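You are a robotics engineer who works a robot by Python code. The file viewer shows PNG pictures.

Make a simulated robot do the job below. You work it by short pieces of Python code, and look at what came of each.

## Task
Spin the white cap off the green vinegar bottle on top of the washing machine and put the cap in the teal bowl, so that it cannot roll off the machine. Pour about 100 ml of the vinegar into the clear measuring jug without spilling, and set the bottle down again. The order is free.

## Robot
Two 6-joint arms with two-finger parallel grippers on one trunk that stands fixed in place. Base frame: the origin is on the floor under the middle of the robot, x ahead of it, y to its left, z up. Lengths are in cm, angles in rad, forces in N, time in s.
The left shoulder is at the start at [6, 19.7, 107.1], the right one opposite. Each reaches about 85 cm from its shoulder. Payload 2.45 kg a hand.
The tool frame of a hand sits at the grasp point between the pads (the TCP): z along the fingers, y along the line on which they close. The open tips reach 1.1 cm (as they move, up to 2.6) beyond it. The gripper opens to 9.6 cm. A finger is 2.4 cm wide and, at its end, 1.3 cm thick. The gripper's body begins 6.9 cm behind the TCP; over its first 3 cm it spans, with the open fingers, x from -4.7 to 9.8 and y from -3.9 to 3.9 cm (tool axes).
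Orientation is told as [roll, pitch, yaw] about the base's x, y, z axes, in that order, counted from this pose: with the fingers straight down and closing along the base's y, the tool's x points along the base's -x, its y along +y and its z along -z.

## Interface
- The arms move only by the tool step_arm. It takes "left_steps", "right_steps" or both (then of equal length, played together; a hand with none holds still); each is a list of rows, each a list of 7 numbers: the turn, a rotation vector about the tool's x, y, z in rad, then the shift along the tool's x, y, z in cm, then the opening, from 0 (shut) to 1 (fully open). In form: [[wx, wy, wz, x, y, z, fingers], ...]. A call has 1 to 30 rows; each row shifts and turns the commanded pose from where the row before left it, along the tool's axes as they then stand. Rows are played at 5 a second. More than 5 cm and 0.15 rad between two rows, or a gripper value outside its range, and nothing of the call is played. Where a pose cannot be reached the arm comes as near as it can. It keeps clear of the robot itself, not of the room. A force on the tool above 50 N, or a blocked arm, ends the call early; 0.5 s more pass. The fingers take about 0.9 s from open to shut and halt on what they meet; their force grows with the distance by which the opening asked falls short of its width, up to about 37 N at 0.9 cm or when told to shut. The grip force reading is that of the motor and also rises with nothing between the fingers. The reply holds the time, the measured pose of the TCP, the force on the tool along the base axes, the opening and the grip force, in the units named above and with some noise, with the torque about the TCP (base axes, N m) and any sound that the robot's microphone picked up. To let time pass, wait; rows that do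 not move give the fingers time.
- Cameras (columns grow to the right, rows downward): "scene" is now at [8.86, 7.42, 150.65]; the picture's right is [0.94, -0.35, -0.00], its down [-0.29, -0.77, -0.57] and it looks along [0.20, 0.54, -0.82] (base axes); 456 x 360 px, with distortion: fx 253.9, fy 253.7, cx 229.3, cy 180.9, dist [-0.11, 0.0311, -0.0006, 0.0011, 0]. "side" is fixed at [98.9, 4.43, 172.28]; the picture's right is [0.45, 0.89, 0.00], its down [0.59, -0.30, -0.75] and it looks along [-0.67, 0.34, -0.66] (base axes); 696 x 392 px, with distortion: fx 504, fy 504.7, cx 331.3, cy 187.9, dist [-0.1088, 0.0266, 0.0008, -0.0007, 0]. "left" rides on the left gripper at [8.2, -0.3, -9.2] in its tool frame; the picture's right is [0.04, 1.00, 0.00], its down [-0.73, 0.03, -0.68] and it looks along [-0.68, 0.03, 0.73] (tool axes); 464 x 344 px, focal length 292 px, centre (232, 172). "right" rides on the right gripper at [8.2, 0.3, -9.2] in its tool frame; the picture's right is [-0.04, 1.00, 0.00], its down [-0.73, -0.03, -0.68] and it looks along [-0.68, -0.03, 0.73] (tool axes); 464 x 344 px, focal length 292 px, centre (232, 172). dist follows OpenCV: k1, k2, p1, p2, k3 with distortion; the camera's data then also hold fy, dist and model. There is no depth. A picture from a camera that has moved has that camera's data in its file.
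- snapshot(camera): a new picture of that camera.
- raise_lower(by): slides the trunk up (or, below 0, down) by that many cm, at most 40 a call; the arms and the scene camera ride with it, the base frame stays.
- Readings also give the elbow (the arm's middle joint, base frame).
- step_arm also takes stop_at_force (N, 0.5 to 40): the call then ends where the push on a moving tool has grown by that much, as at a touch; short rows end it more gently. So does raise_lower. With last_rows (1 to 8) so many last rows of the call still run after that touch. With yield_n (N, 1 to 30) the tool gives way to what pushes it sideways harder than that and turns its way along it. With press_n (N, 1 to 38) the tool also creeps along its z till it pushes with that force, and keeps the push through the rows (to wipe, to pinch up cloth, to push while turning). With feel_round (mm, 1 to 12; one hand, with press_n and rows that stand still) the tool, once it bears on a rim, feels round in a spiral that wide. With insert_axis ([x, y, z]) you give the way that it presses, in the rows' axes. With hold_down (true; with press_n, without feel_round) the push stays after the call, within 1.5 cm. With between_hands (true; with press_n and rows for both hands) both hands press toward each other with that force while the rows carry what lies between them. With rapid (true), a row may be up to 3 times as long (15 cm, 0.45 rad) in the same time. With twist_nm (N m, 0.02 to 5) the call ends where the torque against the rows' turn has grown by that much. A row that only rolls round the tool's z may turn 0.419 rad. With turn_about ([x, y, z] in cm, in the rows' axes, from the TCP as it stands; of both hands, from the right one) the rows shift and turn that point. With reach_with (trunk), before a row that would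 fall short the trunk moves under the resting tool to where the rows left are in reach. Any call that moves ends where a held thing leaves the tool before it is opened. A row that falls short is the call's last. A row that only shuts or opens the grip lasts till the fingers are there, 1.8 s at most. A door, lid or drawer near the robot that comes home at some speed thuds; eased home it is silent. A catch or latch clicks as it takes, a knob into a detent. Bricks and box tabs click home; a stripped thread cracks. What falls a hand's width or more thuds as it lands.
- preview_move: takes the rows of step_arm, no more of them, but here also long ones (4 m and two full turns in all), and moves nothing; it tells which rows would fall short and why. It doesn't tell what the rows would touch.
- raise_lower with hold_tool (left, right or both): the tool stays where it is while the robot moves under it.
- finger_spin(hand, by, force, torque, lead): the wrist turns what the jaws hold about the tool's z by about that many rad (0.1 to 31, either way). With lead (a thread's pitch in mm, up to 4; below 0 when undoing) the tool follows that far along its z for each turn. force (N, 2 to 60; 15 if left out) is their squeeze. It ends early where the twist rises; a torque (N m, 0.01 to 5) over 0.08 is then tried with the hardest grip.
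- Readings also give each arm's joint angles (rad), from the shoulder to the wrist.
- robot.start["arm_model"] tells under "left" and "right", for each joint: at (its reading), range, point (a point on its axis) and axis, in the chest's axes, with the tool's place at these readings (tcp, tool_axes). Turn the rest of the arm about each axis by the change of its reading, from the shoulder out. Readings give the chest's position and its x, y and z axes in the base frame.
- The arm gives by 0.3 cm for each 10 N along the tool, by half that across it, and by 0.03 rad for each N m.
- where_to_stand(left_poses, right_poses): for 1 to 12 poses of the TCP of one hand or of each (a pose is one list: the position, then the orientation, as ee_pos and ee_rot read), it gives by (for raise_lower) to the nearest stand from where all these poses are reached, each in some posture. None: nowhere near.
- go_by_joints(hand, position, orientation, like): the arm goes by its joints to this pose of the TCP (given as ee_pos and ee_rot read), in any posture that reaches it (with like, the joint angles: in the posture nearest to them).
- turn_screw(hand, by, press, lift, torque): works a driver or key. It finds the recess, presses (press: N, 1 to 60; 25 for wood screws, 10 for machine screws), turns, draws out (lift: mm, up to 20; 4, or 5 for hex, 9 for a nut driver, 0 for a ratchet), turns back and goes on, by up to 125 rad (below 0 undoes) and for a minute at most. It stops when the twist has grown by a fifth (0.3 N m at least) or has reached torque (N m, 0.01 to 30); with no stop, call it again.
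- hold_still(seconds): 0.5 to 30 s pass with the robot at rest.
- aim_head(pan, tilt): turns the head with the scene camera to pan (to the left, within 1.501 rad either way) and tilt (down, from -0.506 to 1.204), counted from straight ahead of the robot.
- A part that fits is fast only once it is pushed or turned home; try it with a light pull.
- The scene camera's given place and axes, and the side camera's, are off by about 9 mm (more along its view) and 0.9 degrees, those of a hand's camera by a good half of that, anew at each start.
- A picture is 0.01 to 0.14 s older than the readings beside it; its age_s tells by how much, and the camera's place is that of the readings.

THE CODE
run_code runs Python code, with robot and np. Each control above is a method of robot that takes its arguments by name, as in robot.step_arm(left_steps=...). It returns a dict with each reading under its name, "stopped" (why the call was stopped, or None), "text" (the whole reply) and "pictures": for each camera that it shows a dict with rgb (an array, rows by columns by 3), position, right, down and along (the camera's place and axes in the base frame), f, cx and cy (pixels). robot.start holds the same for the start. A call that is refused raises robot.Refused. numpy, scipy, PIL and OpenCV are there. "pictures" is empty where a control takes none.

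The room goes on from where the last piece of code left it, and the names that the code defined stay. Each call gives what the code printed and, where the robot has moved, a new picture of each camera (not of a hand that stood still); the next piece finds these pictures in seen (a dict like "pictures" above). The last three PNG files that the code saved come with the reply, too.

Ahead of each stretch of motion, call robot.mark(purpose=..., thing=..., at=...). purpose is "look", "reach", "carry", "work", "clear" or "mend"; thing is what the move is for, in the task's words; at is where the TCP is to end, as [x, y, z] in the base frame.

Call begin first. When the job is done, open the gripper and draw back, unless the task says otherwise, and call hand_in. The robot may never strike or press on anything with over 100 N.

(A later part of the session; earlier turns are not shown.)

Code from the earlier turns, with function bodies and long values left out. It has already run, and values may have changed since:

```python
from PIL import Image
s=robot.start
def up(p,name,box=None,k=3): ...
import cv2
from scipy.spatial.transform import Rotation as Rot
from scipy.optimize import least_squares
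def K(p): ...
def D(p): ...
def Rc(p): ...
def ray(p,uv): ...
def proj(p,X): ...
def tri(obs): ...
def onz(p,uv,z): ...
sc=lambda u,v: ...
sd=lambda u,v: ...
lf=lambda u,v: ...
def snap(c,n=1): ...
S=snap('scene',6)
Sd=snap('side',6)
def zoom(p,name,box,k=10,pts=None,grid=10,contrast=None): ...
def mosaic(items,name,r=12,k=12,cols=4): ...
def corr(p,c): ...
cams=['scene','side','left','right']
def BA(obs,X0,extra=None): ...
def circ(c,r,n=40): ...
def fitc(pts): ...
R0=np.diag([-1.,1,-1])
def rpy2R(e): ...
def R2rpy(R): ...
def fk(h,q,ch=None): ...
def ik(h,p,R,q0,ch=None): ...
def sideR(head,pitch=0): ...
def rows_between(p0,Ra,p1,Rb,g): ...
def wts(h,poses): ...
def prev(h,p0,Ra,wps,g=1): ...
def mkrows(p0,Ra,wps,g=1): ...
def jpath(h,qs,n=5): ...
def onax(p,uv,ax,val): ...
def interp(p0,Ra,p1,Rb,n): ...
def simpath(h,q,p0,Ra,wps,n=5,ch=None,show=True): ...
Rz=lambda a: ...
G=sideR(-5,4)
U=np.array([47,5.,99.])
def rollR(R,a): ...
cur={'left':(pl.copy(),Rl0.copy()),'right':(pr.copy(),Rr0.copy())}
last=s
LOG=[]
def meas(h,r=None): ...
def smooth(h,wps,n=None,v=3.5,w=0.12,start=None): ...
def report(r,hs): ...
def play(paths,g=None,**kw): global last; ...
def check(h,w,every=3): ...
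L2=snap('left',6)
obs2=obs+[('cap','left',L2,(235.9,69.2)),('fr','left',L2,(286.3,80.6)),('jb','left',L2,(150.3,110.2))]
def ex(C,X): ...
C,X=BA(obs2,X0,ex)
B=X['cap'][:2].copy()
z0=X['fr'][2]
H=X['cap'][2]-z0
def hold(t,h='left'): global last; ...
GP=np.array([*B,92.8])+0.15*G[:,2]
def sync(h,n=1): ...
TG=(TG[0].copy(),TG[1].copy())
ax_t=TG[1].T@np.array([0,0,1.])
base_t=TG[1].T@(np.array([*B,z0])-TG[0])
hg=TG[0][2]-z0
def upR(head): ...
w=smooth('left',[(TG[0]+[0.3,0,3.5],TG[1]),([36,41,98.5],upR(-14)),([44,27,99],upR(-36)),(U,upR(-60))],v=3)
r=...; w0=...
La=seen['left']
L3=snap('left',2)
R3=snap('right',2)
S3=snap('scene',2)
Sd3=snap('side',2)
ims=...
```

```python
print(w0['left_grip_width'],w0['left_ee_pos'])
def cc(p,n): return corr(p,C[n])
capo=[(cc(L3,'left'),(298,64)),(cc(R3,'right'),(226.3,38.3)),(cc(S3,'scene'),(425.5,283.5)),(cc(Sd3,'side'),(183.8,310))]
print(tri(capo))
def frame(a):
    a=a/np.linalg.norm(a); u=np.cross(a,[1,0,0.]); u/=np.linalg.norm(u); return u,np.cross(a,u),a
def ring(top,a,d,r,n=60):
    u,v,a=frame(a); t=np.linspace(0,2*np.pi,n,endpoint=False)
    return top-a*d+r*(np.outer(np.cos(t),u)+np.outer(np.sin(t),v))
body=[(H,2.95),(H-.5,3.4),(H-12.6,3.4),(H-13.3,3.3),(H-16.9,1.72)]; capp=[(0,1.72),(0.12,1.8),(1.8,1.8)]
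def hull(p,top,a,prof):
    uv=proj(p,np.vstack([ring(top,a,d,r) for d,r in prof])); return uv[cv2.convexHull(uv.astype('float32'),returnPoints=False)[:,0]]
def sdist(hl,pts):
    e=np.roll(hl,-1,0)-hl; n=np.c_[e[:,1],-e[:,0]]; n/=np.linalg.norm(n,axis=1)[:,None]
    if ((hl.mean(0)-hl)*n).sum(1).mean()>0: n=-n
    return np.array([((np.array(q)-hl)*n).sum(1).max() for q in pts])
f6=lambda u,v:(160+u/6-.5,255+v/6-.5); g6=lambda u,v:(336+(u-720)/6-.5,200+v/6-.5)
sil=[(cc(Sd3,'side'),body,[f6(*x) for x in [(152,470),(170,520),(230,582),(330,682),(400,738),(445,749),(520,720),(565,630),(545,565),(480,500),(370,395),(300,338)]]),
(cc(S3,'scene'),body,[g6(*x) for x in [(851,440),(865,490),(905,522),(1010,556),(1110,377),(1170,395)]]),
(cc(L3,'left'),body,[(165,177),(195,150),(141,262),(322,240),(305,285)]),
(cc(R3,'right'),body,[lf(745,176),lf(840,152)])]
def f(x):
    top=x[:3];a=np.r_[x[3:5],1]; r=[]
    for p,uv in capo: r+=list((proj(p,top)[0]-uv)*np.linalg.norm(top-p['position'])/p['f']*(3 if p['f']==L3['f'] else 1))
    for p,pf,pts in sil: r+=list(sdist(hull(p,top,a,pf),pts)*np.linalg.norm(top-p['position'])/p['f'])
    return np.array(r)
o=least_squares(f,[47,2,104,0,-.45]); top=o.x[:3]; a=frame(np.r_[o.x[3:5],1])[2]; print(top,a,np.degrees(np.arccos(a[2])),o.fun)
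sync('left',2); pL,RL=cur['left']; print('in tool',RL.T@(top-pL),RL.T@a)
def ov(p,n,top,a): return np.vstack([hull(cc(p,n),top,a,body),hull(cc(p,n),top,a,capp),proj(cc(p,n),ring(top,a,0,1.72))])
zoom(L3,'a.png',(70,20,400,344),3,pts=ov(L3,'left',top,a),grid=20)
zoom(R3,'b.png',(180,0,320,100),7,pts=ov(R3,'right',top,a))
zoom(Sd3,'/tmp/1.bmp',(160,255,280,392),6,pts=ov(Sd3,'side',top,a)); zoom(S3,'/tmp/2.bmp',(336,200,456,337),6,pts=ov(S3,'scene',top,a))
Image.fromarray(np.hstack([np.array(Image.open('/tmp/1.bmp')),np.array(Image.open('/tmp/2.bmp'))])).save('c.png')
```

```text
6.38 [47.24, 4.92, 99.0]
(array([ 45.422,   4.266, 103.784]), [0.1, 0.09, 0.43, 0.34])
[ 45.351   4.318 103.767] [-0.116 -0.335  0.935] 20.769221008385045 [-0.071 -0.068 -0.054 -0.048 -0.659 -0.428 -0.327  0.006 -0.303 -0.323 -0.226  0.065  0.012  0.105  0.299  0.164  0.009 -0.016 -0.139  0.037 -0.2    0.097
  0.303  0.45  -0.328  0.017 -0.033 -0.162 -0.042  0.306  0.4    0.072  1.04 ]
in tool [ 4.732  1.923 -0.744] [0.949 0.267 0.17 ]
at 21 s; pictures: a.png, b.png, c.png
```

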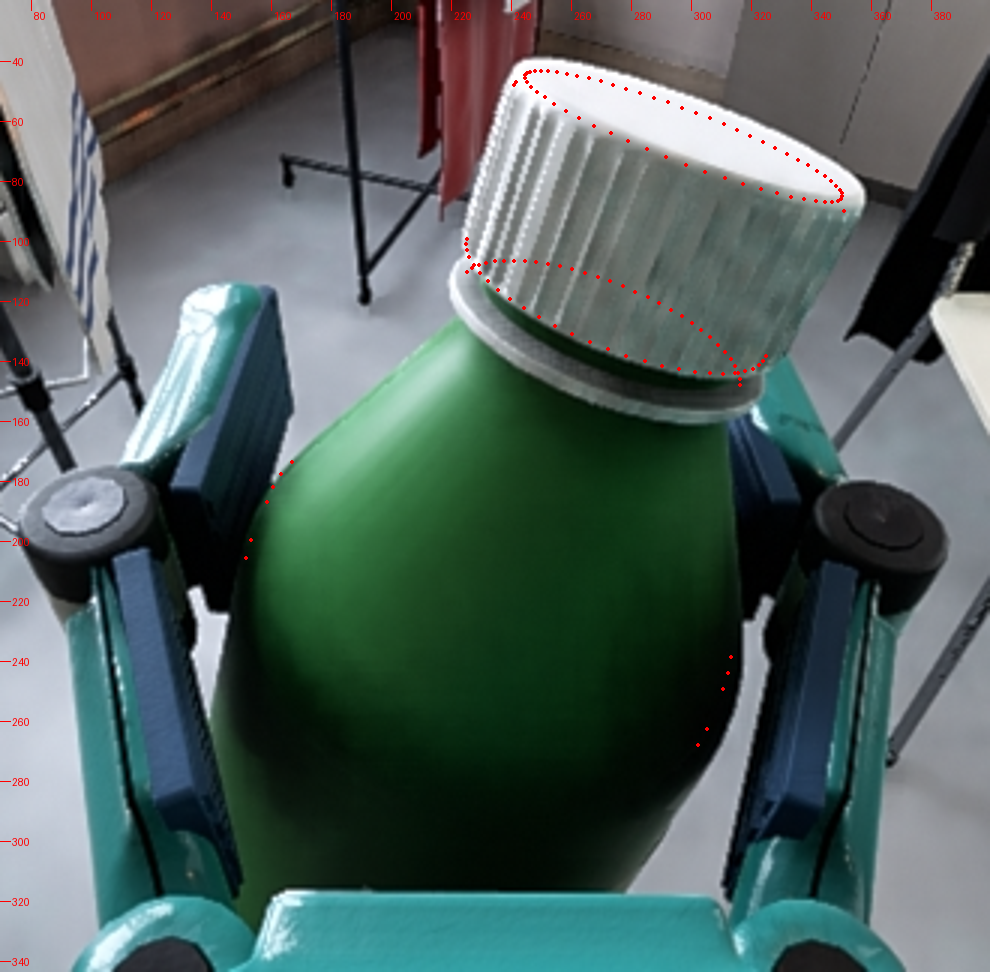

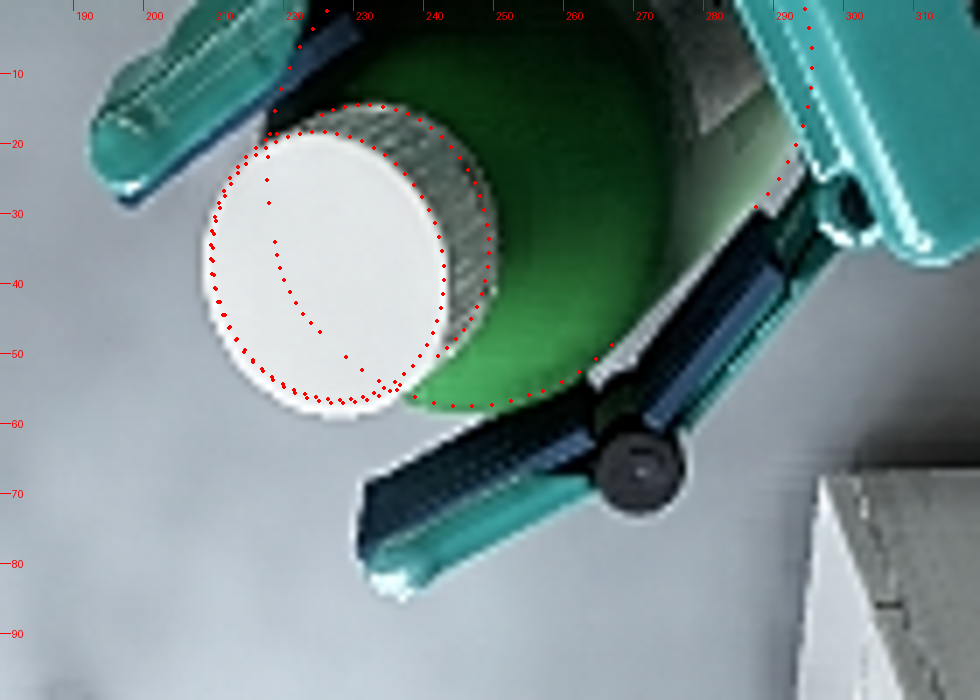

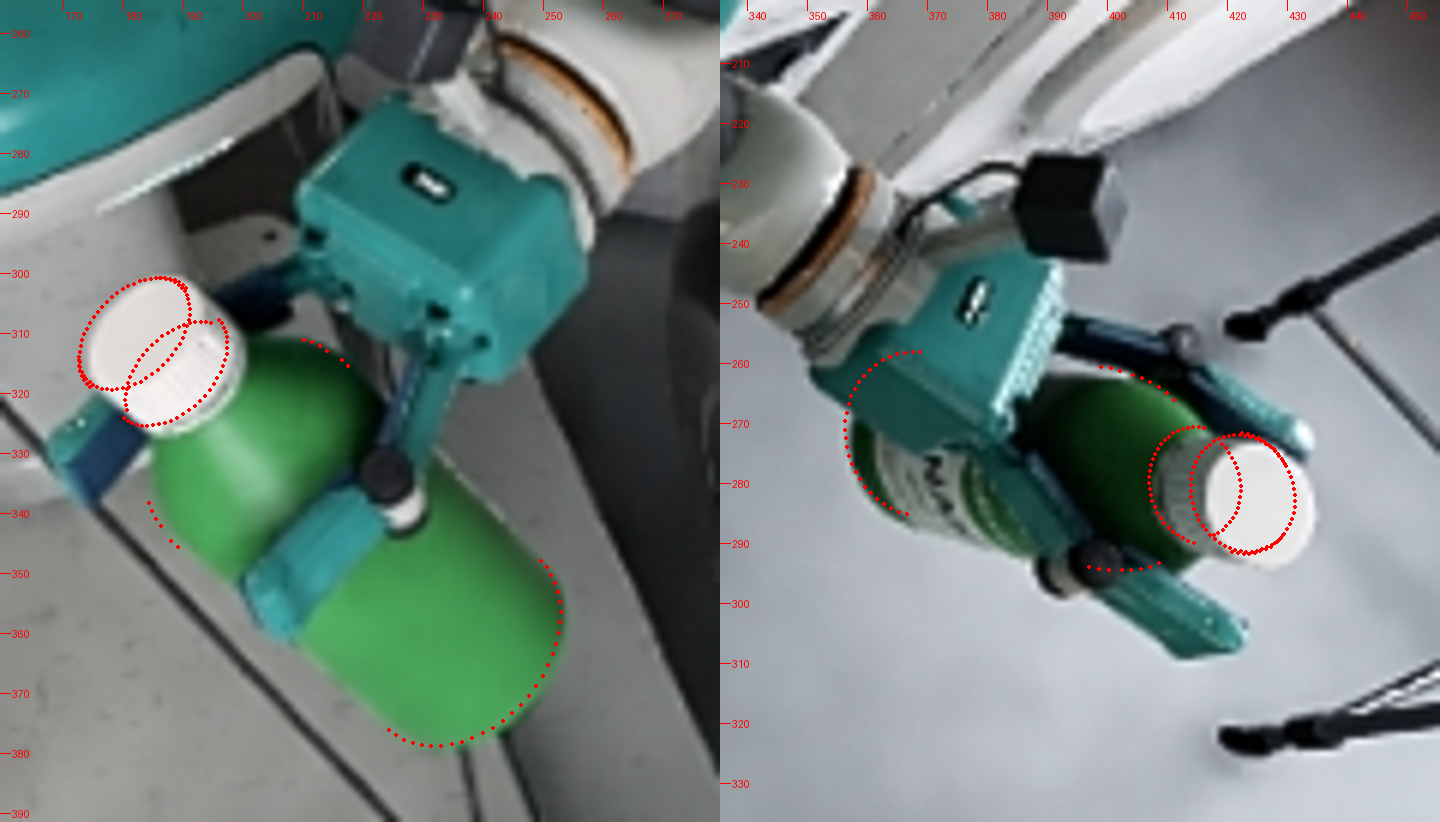

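```python
h3=lambda u,v:(70+u/3-.5,20+v/3-.5); r7=lambda u,v:(180+u/7-.5,v/7-.5); l6=lambda u,v:(170+u/6-.5,45+v/6-.5)
# silhouette observations: (state, cam, picture, part, points)
SIL=[(1,'side',Sd3,'body',[f6(*x) for x in [(152,470),(170,520),(230,582),(330,682),(400,738),(445,749),(520,720),(565,630),(545,565),(480,500),(370,385),(300,338)]]),
(1,'scene',S3,'body',[g6(*x) for x in [(851,440),(865,490),(905,522),(1010,556),(1110,377),(1170,395)]]),
(1,'left',L3,'body',[h3(*x) for x in [(290,462),(380,385),(212,715),(742,630),(735,710),(680,810),(630,885),(730,470)]]),
(1,'right',R3,'body',[r7(*x) for x in [(470,413),(570,375),(700,255)]]),
(1,'left',L3,'cap',[h3(*x) for x in [(548,58),(640,72),(760,118),(850,172),(866,200),(820,295),(785,358),(512,72),(485,160),(465,235),(560,326),(730,377)]]),
(1,'right',R3,'cap',[r7(*x) for x in [(202,265),(240,165),(370,100),(470,155),(498,240),(450,362),(340,419),(240,370)]]),
(1,'side',Sd3,'cap',[f6(*x) for x in [(88,358),(115,302),(170,276),(215,305),(115,408)]]),
(1,'scene',S3,'cap',[g6(*x) for x in [(1315,510),(1295,458),(1245,437),(1265,569),(1302,552)]]),
(0,'left',L2,'cap',[l6(*x) for x in [(400,52),(250,88),(192,150),(200,340),(550,95),(613,180),(595,350),(400,446)]]),
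(0,'left',L2,'body',[l6(*x) for x in [(150,510),(77,690),(105,950),(140,1230),(370,1430),(560,1280),(630,1000),(684,700),(620,520)]]),
(0,'side',Sd,'body',[(342.6,212),(374.8,210),(371.6,247),(342.6,246),(357,260),(347,201),(371.5,201.5)]),
(0,'scene',S,'body',[(247.8,163),(274.3,162),(246,188),(257,196.8),(269,187)]),
]
def profs(g):
    Hh,rb,rc,hs,hc=g
    return {'body':[(Hh,rb-.4),(Hh-.5,rb),(hs+.5,rb),(hs-.3,rb-.12),(2.3,1.7)],'cap':[(0,rc-.08),(0.12,rc),(hc,rc)]}
PT=[o_ for o_ in obs2 if o_[0]!='cap']; PT+=[('kn','left',L3,h3(84,503)),('kn','right',R3,r7(641,470)),('kn','side',Sd3,f6(385,468)),('kn2','left',L3,h3(884,517)),('kn2','scene',S3,g6(1100,562))]
XX={k:v for k,v in X.items() if k!='cap'}; XX['kn']=np.array([49.5,10,101]); XX['kn2']=np.array([41.5,6,101])
def BA2(states,g0):
    names=list(XX); ns=len(states)
    def unpack(x):
        Cc={c:x[6*i:6*i+6] for i,c in enumerate(cams)}; k=24
        Xs={n:x[k+3*i:k+3*i+3] for i,n in enumerate(names)}; k+=3*len(names)
        return Cc,Xs,x[k:k+5],x[k+5:].reshape(ns,5)
    def f(x):
        Cc,Xs,g,st=unpack(x); r=[]; pf=profs(g)
        for n,c,p,uv in PT: r+=list((proj(corr(p,Cc[c]),Xs[n])[0]-uv)/(2 if n=='bowl' else 0.8))
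        for k,c,p,part,pts in SIL: r+=list(sdist(hull(corr(p,Cc[c]),st[k][:3],np.r_[st[k][3:],1],pf[part]),pts)/(1.5 if c=='left' else 0.8))
        for c in cams:
            k=1 if c in('scene','side') else .55
            r+=list(Cc[c][:3]/(k*np.array([.5,.5,.8])))+list(Cc[c][3:]/(k*.009))
        r+=[(Xs['fr'][2]-Xs['br'][2])/.1,(Xs['fr'][2]-Xs['fl'][2])/.1,(Xs['fr'][2]+.3-Xs['jb'][2])/.2,np.dot(Xs['fl']-Xs['fr'],Xs['br']-Xs['fr'])/60/.2,(st[0][2]-g[0]-Xs['fr'][2])/.15,st[0][3]/.001,st[0][4]/.001]
        return np.array(r+ex(Cc,Xs))
    x0=np.r_[np.concatenate([C[c] for c in cams]),np.concatenate([XX[n] for n in names]),g0,np.ravel(states)]
    o=least_squares(f,x0,loss='soft_l1',x_scale='jac',max_nfev=25)
    print('cost',o.cost,len(o.fun)); return unpack(o.x)
C2,X2,g2,st=BA2([[*X['cap'],0,0],[*top,*(a[:2]/a[2])]],[19.2,3.42,1.85,6.2,1.8])
print(C2,X2,g2,st,sep='\n')
top=st[1][:3]; a=frame(np.r_[st[1][3:],1])[2]
print(np.degrees(np.arccos(a[2])),'in tool',RL.T@(top-pL),RL.T@a,'lowest',np.vstack([ring(top,a,d,r) for d,r in profs(g2)['body']])[:,2].min())
print(RL.T@(X2['kn']-pL),RL.T@(X2['kn2']-pL))
```

```text
cost 26.033147551587504 167
{'scene': array([-0.023, -0.099,  1.529, -0.001, -0.004, -0.001]), 'side': array([ 0.161, -0.068,  0.636, -0.001, -0.004, -0.002]), 'left': array([ 0.031,  0.077, -0.37 , -0.009,  0.001,  0.009]), 'right': array([ 0.031, -0.158,  0.4  , -0.001, -0.   ,  0.002])}
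{'fr': array([63.3  , 31.77 , 84.994]), 'br': array([63.292, 88.827, 84.973]), 'jb': array([55.222, 54.53 , 85.32 ]), 'ht': array([47.046, 58.591, 88.377]), 'fl': array([ 4.545, 31.764, 84.995]), 'bowl': array([21.023, 70.693, 96.656]), 'kn': array([ 49.68 ,   9.487, 100.51 ]), 'kn2': array([ 41.962,   4.79 , 100.271])}
[19.16   3.416  1.844  6.305  1.767]
[[ 31.534  44.745 104.126   0.     -0.   ]
 [ 45.206   4.58  104.087  -0.12   -0.344]]
20.007688781943735 in tool [ 5.032  1.916 -1.064] [0.953 0.259 0.161] lowest 85.05177258101534
[ 1.323 -4.414 -2.811] [ 1.112  4.62  -2.629]
at 21 s; pictures: none, as the robot has not moved
```

```python
C=C2; X=X2; gB=g2; H=g2[0]; z0=85.0; B=st[0][:2].copy(); PF=profs(gB)
top_t=RL.T@(top-pL); a_t=RL.T@a
rv=np.cross(a,[0,0,1]); rv*=np.arccos(a[2])/np.linalg.norm(rv)
def bp(tp,fr,dh):
    R=Rz(np.radians(dh))@Rot.from_rotvec(rv*fr).as_matrix()@RL
    return (np.array(tp,float)-R@top_t,R)
wp=[bp([44.5,15,106.8],.25,12),bp([41,29,107.2],.65,32),bp([34.5,41,106.8],.95,50),bp([*B,z0+H+0.9],1,55)]
w=smooth('left',wp,n=28)
for p,R in w[::3]:
    pts=np.vstack([ring(p+R@top_t,R@a_t,d,r) for d,r in PF['body']]); print(pts[:,1].max().round(1),pts[:,2].min().round(1),end=' | ')
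print()
if check('left',w):
    robot.mark(purpose='mend',thing='green vinegar bottle',at=[float(v) for v in w[-1][0]-[0,0,.9]])
    r=play({'left':w})
```

```text
14.0 85.1 | 16.9 86.1 | 21.5 87.4 | 26.2 87.6 | 30.7 87.8 | 35.0 87.8 | 39.3 87.8 | 43.3 87.7 | 46.8 86.8 | 48.2 85.9 | 
[47.2  5.1 99.1] [ 0.21  0.7   2.35  1.9   1.18 -0.09] 0.0 [ 30.  33. 127.] [ 36.  24. 100.]
[ 47.1   8.3 100.2] [ 0.29  0.64  2.38  1.87  1.2  -0.06] 0.0 [ 28.  34. 128.] [ 35.  27. 101.]
[ 46.6  13.5 101.5] [ 0.42  0.57  2.42  1.83  1.24 -0.02] 0.0 [ 25.  37. 129.] [ 32.  30. 102.]
[ 45.8  19.  101.8] [ 0.58  0.53  2.45  1.8   1.31 -0.01] 0.0 [ 23.  39. 129.] [ 30.  34. 101.]
[ 44.4  24.4 102. ] [ 0.74  0.51  2.48  1.78  1.39 -0.  ] 0.0 [ 20.  42. 129.] [ 26.  37. 101.]
[ 42.6  29.7 102. ] [0.9  0.49 2.49 1.76 1.47 0.02] 0.0 [ 18.  43. 128.] [ 23.  40. 100.]
[ 40.3  34.9 102. ] [1.05 0.49 2.49 1.74 1.54 0.04] 0.0 [ 15.  45. 128.] [19. 42. 99.]
[ 37.4  39.8 101.8] [1.21 0.5  2.47 1.71 1.62 0.07] 0.0 [ 13.  46. 127.] [16. 44. 99.]
[ 34.7  43.7 100.8] [1.33 0.53 2.43 1.68 1.66 0.09] 0.0 [ 11.  47. 126.] [13. 46. 97.]
[33.5 45.1 99.9] [1.38 0.56 2.4  1.66 1.68 0.09] 0.0 [ 10.  48. 125.] [12. 47. 96.]
28 0.05103837613706408 1.901874689616945
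every row is in reach
t 27.1 stopped None chest [0.13, 0.17, 106.98]
left [ 33.67  45.25 100.14] err [0.193 0.109 0.198] [-0.005  0.003  0.001] F [0.8, -0.3, -3.6] T [0.03, -0.08, 0.0] w 6.38 36.4 q [1.375, 0.552, 0.0, 2.395, 1.663, 1.684, 0.106]
left joints allow a turn about the tool's z of [2.967, -2.793]
at 27 s; pictures: scene, left, side
```

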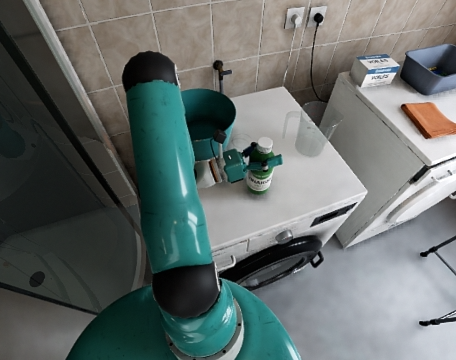

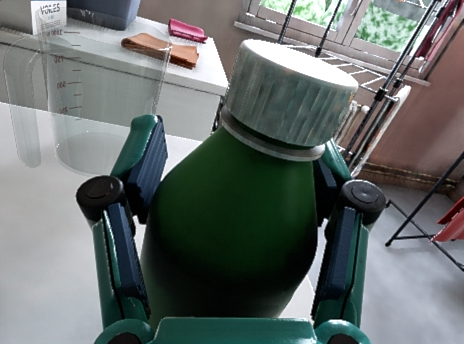

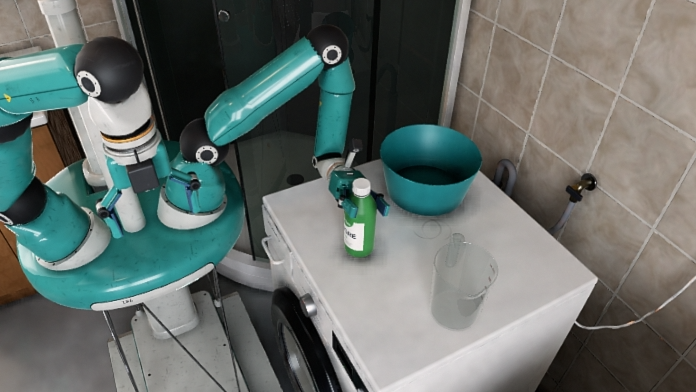

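```python
sync('left'); p,R=cur['left']
w=[(p-[0,0,d],R) for d in (0.3,0.55,0.75,0.9,1.0,1.1,1.2,1.3,1.4,1.5,1.6)]
r=play({'left':w},stop_at_force=3)
p,R=meas('left'); print(p+R@top_t,R@a_t)
```

```text
t 29.2 stopped stopped in row 8 (left hand): the force on the tool changed by as much as was asked; the commanded pose now lies on the row's line, as far along as the tool got chest [0.12, 0.16, 106.97]
left [33.55 45.15 99.04] err [0. 0. 0.] [0. 0. 0.] F [-0.1, 0.3, -2.7] T [0.03, -0.05, -0.03] w 6.38 35.9 q [1.381, 0.588, 0.0, 2.381, 1.656, 1.688, 0.084]
left joints allow a turn about the tool's z of [2.967, -2.793]
stopped in row 8 (left hand) the force on the tool changed by as much as was asked; the commanded pose now lies on the row's line, as far along as the tool got
[ 31.585  44.751 104.15 ] [-0.004 -0.002  1.   ]
at 29 s; pictures: scene, left, side
```

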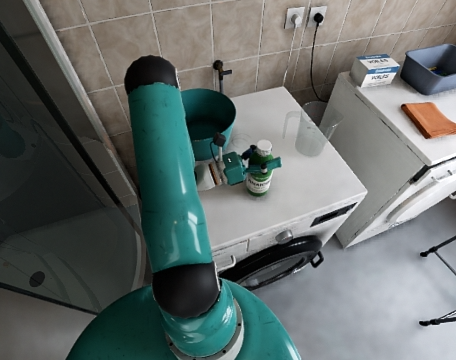

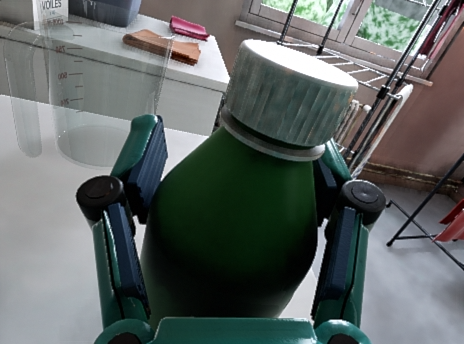

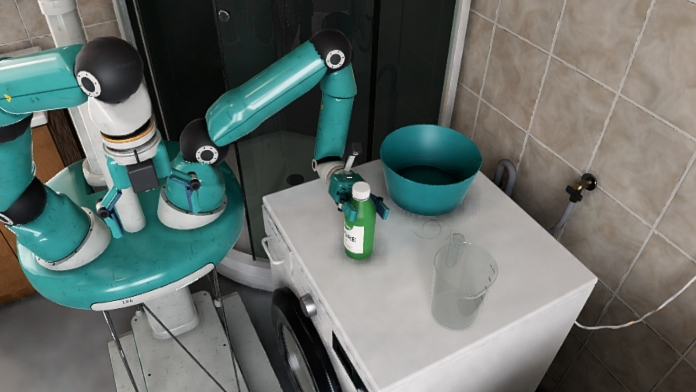

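```python
p,R=cur['left']; Bn=(p+R@top_t)[:2]
GP=np.array([*Bn,92.6])+0.3*G[:,2]
w=[(p,R)]*3+smooth('left',[([32.4,44.72,97.8],interp(p,R,GP,G,4)[2][1]),(GP,G)],n=10)
r=play({'left':w},g={'left':[0.72,0.85,1]+[1]*10})
L4=snap('left',2);S4=snap('scene',2);Sd4=snap('side',2)
tp=np.array([*Bn,z0+H]); az=np.array([0,0,1.])
def ov(p,n,top,a): return np.vstack([proj(cc(p,n),ring(top,a,d,r,40)) for d,r in PF['body']+PF['cap'][1:]])
zoom(L4,'a.png',(70,0,400,344),3,pts=ov(L4,'left',tp,az),grid=20)
zoom(Sd4,'b.png',(320,170,400,270),9,pts=ov(Sd4,'side',tp,az))
zoom(S4,'c.png',(230,130,300,205),12,pts=ov(S4,'scene',tp,az))
```

```text
t 33.2 stopped None chest [0.12, 0.15, 106.98]
left [31.96 44.85 92.51] err [ 0.077  0.125 -0.069] [-0.005 -0.001  0.   ] F [-0.5, 0.2, -0.1] T [-0.04, -0.01, -0.02] w 9.57 0.1 q [1.442, 0.634, 0.0, 2.372, 1.625, 1.464, -0.213]
left joints allow a turn about the tool's z of [2.793, -3.142]
at 33 s; pictures: scene, left, side, a.png, b.png, c.png
```

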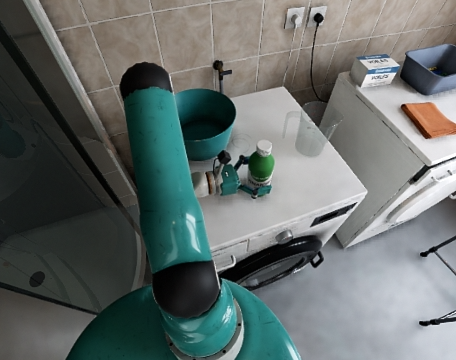

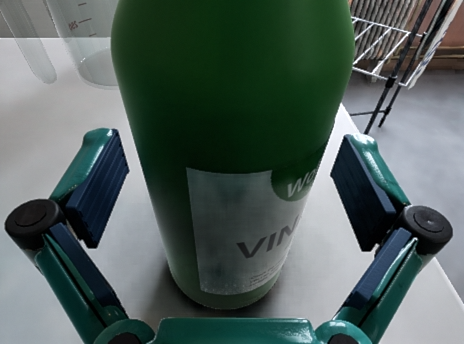

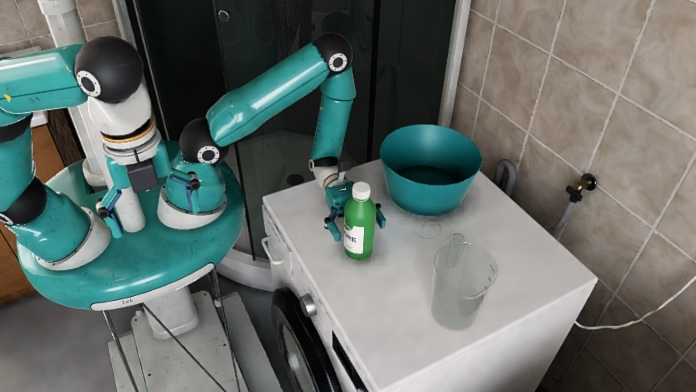

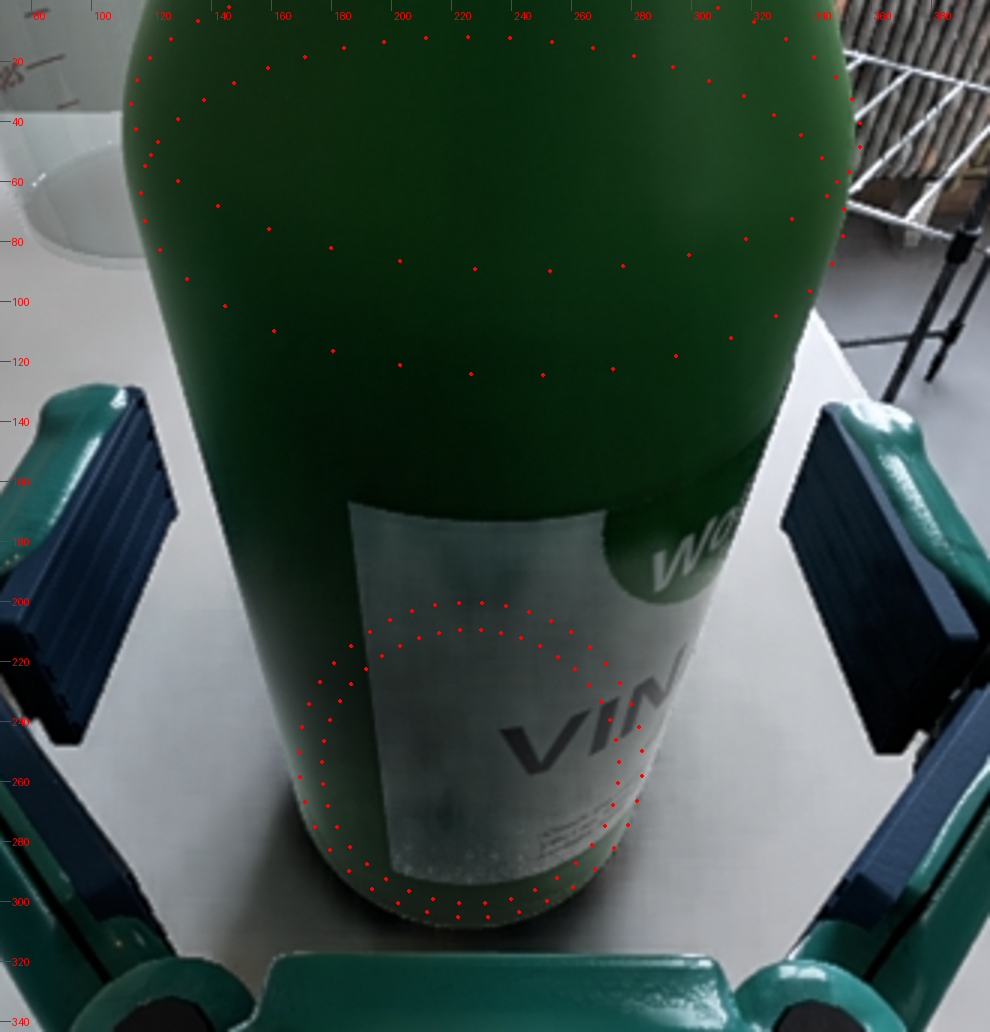

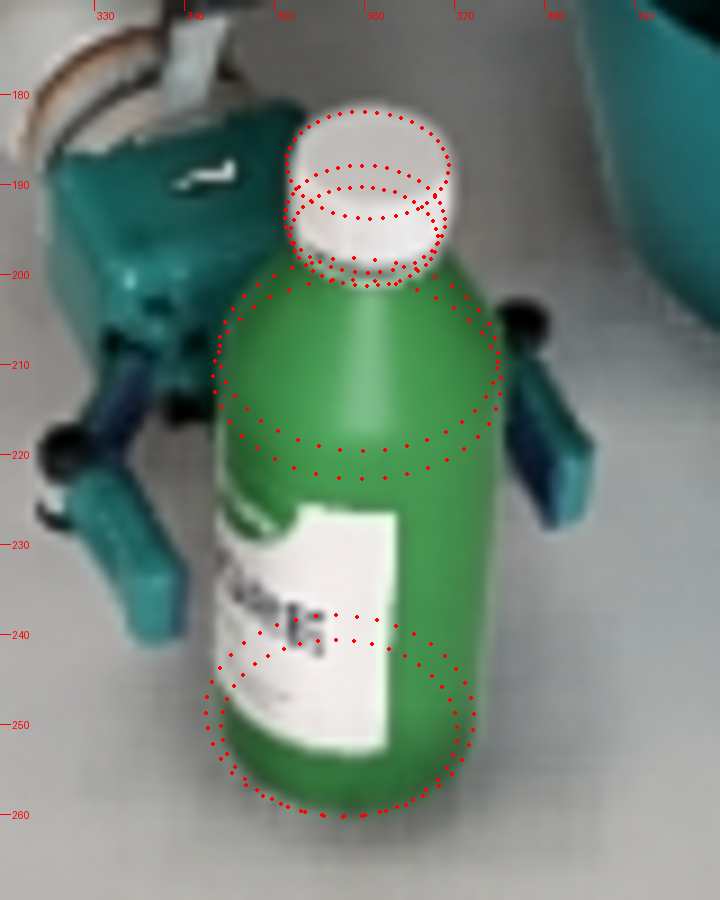

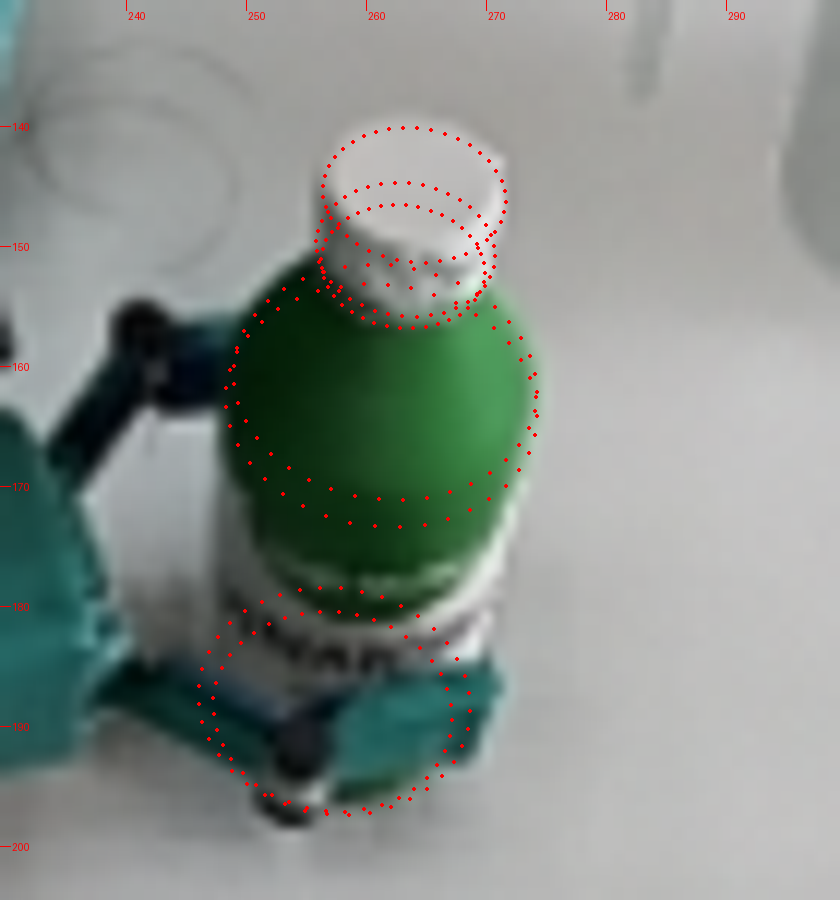

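```python
sync('left'); p,R=cur['left']
r=play({'left':[(p,R)]*4},g={'left':[0.8,0,0,0]})
sync('left',2); TG=(cur['left'][0].copy(),cur['left'][1].copy()); L5=snap('left',1)
p,R=TG
r=play({'left':[(p+[0,0,d],R) for d in (0.2,0.6,1.2,1.9,2.5,2.9,3.0)]})
L6=snap('left',1)
Image.fromarray(np.hstack([L5['rgb'],L6['rgb']]).astype('uint8')).save('a.png')
```

```text
t 35.2 stopped None chest [0.12, 0.15, 106.98]
left [31.97 44.87 92.5 ] err [ 0.01  0.02 -0.01] [-0.    -0.004 -0.001] F [0.2, 0.6, 0.5] T [0.04, -0.02, -0.03] w 6.49 36.5 q [1.44, 0.632, 0.0, 2.372, 1.625, 1.461, -0.209]
left_mean force [0.04, 0.05, -0.16]
right_mean force [-0.07, 0.02, 0.11]
left joints allow a turn about the tool's z of [2.793, -3.142]
t 36.9 stopped None chest [0.13, 0.17, 106.98]
left [31.71 44.74 95.45] err [-0.255 -0.12  -0.055] [ 0.001 -0.001 -0.002] F [0.1, 0.4, -3.0] T [0.0, -0.01, 0.02] w 6.49 36.6 q [1.438, 0.522, 0.0, 2.417, 1.621, 1.457, -0.147]
left joints allow a turn about the tool's z of [2.793, -3.142]
at 37 s; pictures: scene, left, side, a.png
```

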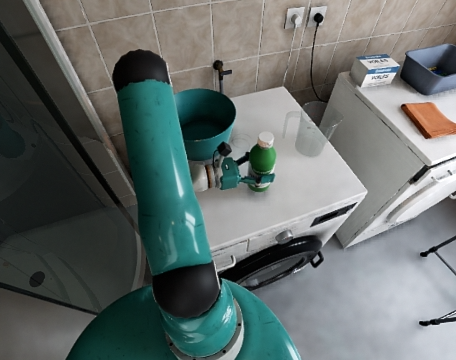

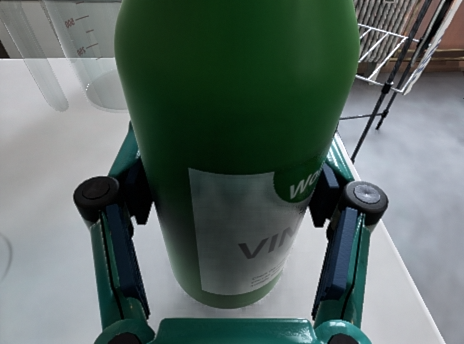

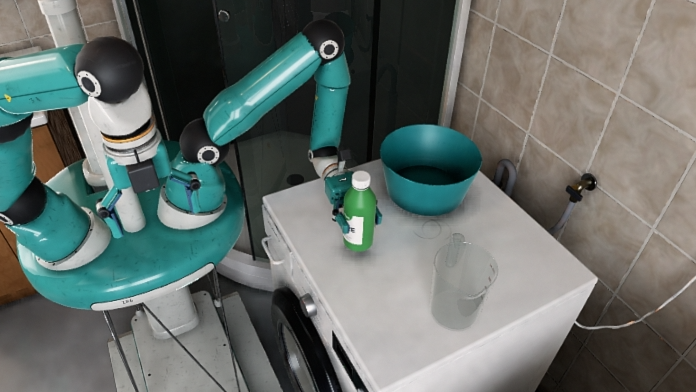

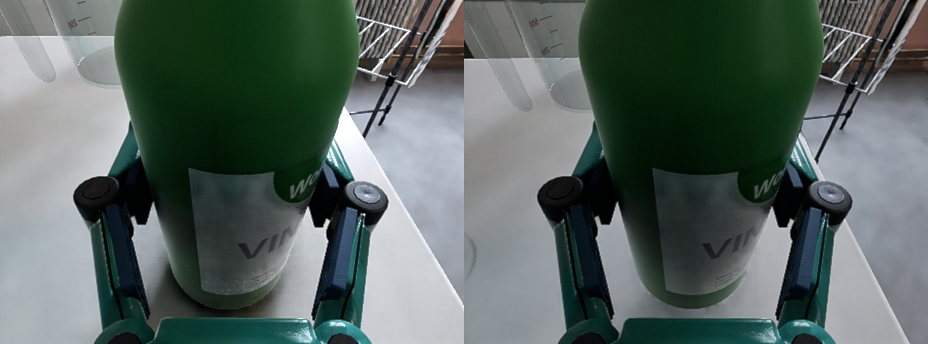

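```python
a_t=TG[1].T@az; top_t=TG[1].T@(np.array([31.5,44.88,z0+H])-TG[0]); print(a_t,top_t)
sync('left'); U=np.array([47.5,4.5,98.])
w=smooth('left',[([36,41,96.5],upR(-14)),([44,27,97.5],upR(-36)),(U,upR(-60))],v=2.7)
robot.mark(purpose='carry',thing='green vinegar bottle',at=[float(v) for v in U])
r=play({'left':w})
R7=snap('right',3);S7=snap('scene',2);Sd7=snap('side',2)
p,R=meas('left'); tp=p+R@top_t; aa=R@a_t; print(tp,aa)
zoom(R7,'a.png',(170,20,320,140),7,pts=ov(R7,'right',tp,aa))
zoom(Sd7,'/tmp/1.bmp',(150,245,270,382),6,pts=ov(Sd7,'side',tp,aa)); zoom(S7,'/tmp/2.bmp',(336,200,456,337),6,pts=ov(S7,'scene',tp,aa))
Image.fromarray(np.hstack([np.array(Image.open('/tmp/1.bmp')),np.array(Image.open('/tmp/2.bmp'))])).save('c.png')
```

```text
[ 0.997  0.001 -0.073] [11.59   0.03  -1.311]
t 41.8 stopped None chest [0.16, 0.14, 106.98]
left [47.78  4.52 97.98] err [ 0.28  0.02 -0.02] [ 0.002 -0.002 -0.004] F [-0.4, -0.6, -2.8] T [-0.03, -0.02, 0.0] w 6.49 36.1 q [0.199, 0.733, 0.0, 2.313, 1.897, 1.166, -0.082]
left joints allow a turn about the tool's z of [2.793, -2.967]
[ 47.58    4.916 109.636] [0.004 0.    1.   ]
at 42 s; pictures: scene, left, side, a.png, c.png
```

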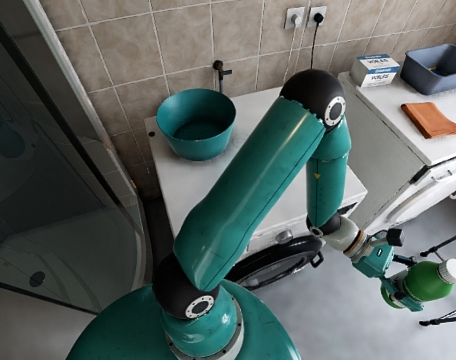

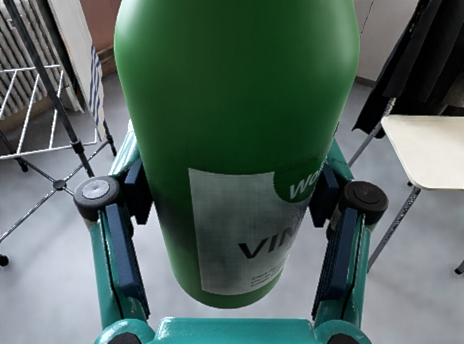

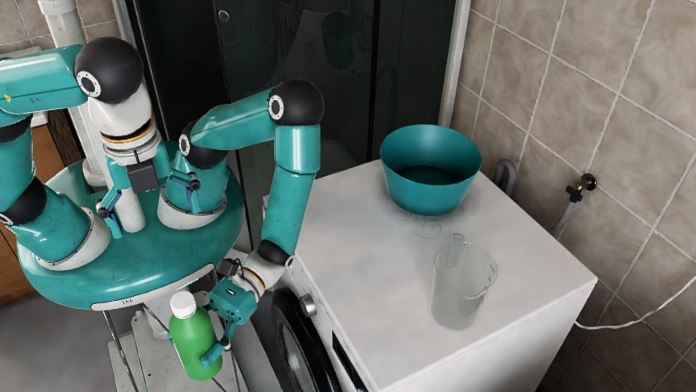

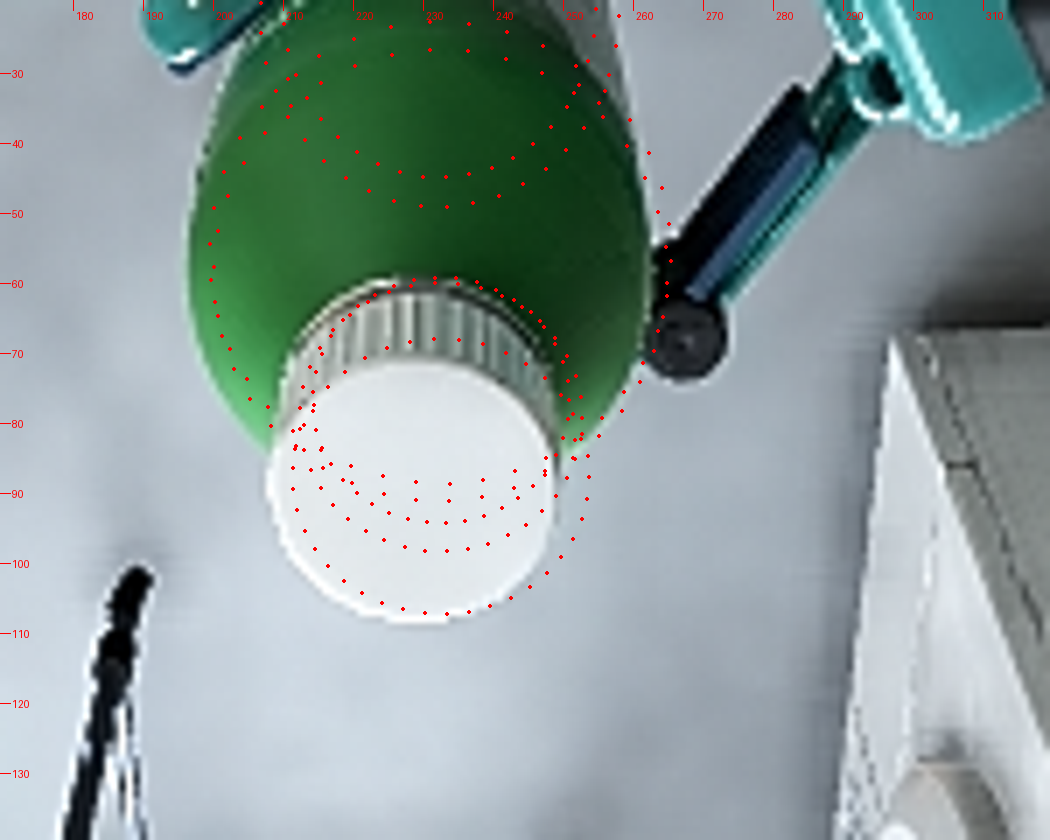

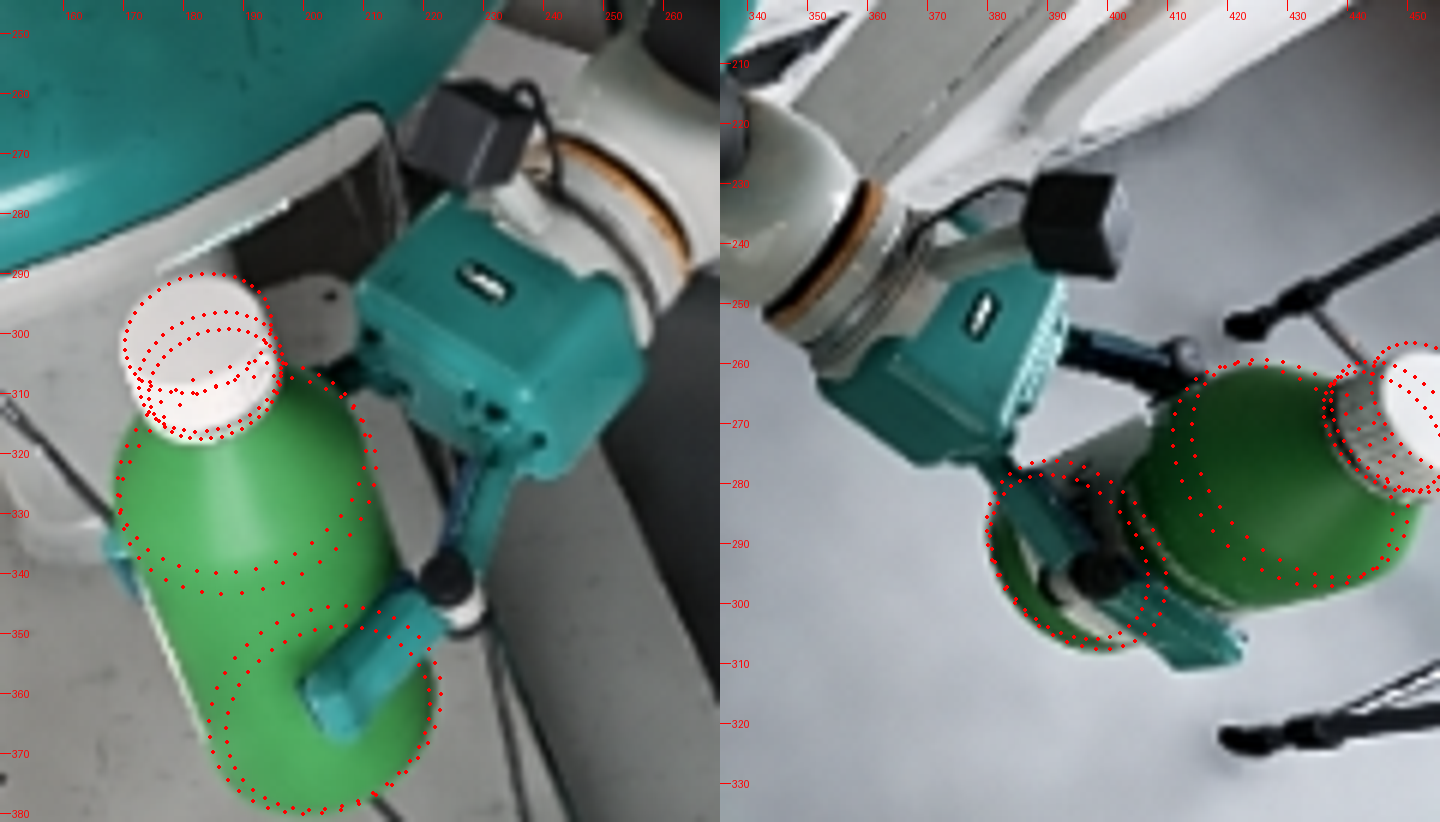

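```python
sync('right',3); capP=np.array([47.68,4.65,109.6])
w=smooth('right',[([47.2,4.7,117],R0),([*capP[:2],112.9],R0)],n=8)
robot.mark(purpose='reach',thing='white cap',at=[47.68,4.65,110.5])
r=play({'right':w},g={'right':list(np.linspace(0.92,0.54,6))+[.54,.54]})
R8=snap('right',3);Sd8=snap('side',2)
zoom(R8,'a.png',(110,60,360,260),5,pts=np.vstack([proj(cc(R8,'right'),ring(capP,az,d,r,40)) for d,r in PF['cap'][1:]]))
zoom(Sd8,'b.png',(110,215,270,382),6)
```

```text
t 44.3 stopped None chest [0.17, 0.14, 106.98]
right [ 47.56   4.52 113.16] err [-0.12 -0.13  0.26] [0.    0.001 0.   ] F [-0.3, 0.3, 0.3] T [-0.01, 0.0, 0.01] w 5.13 0.0 q [-0.665, 0.705, 0.0, 1.159, -0.274, 1.501, 0.714]
right joints allow a turn about the tool's z of [2.269, -3.665]
at 44 s; pictures: scene, right, side, a.png, b.png
```

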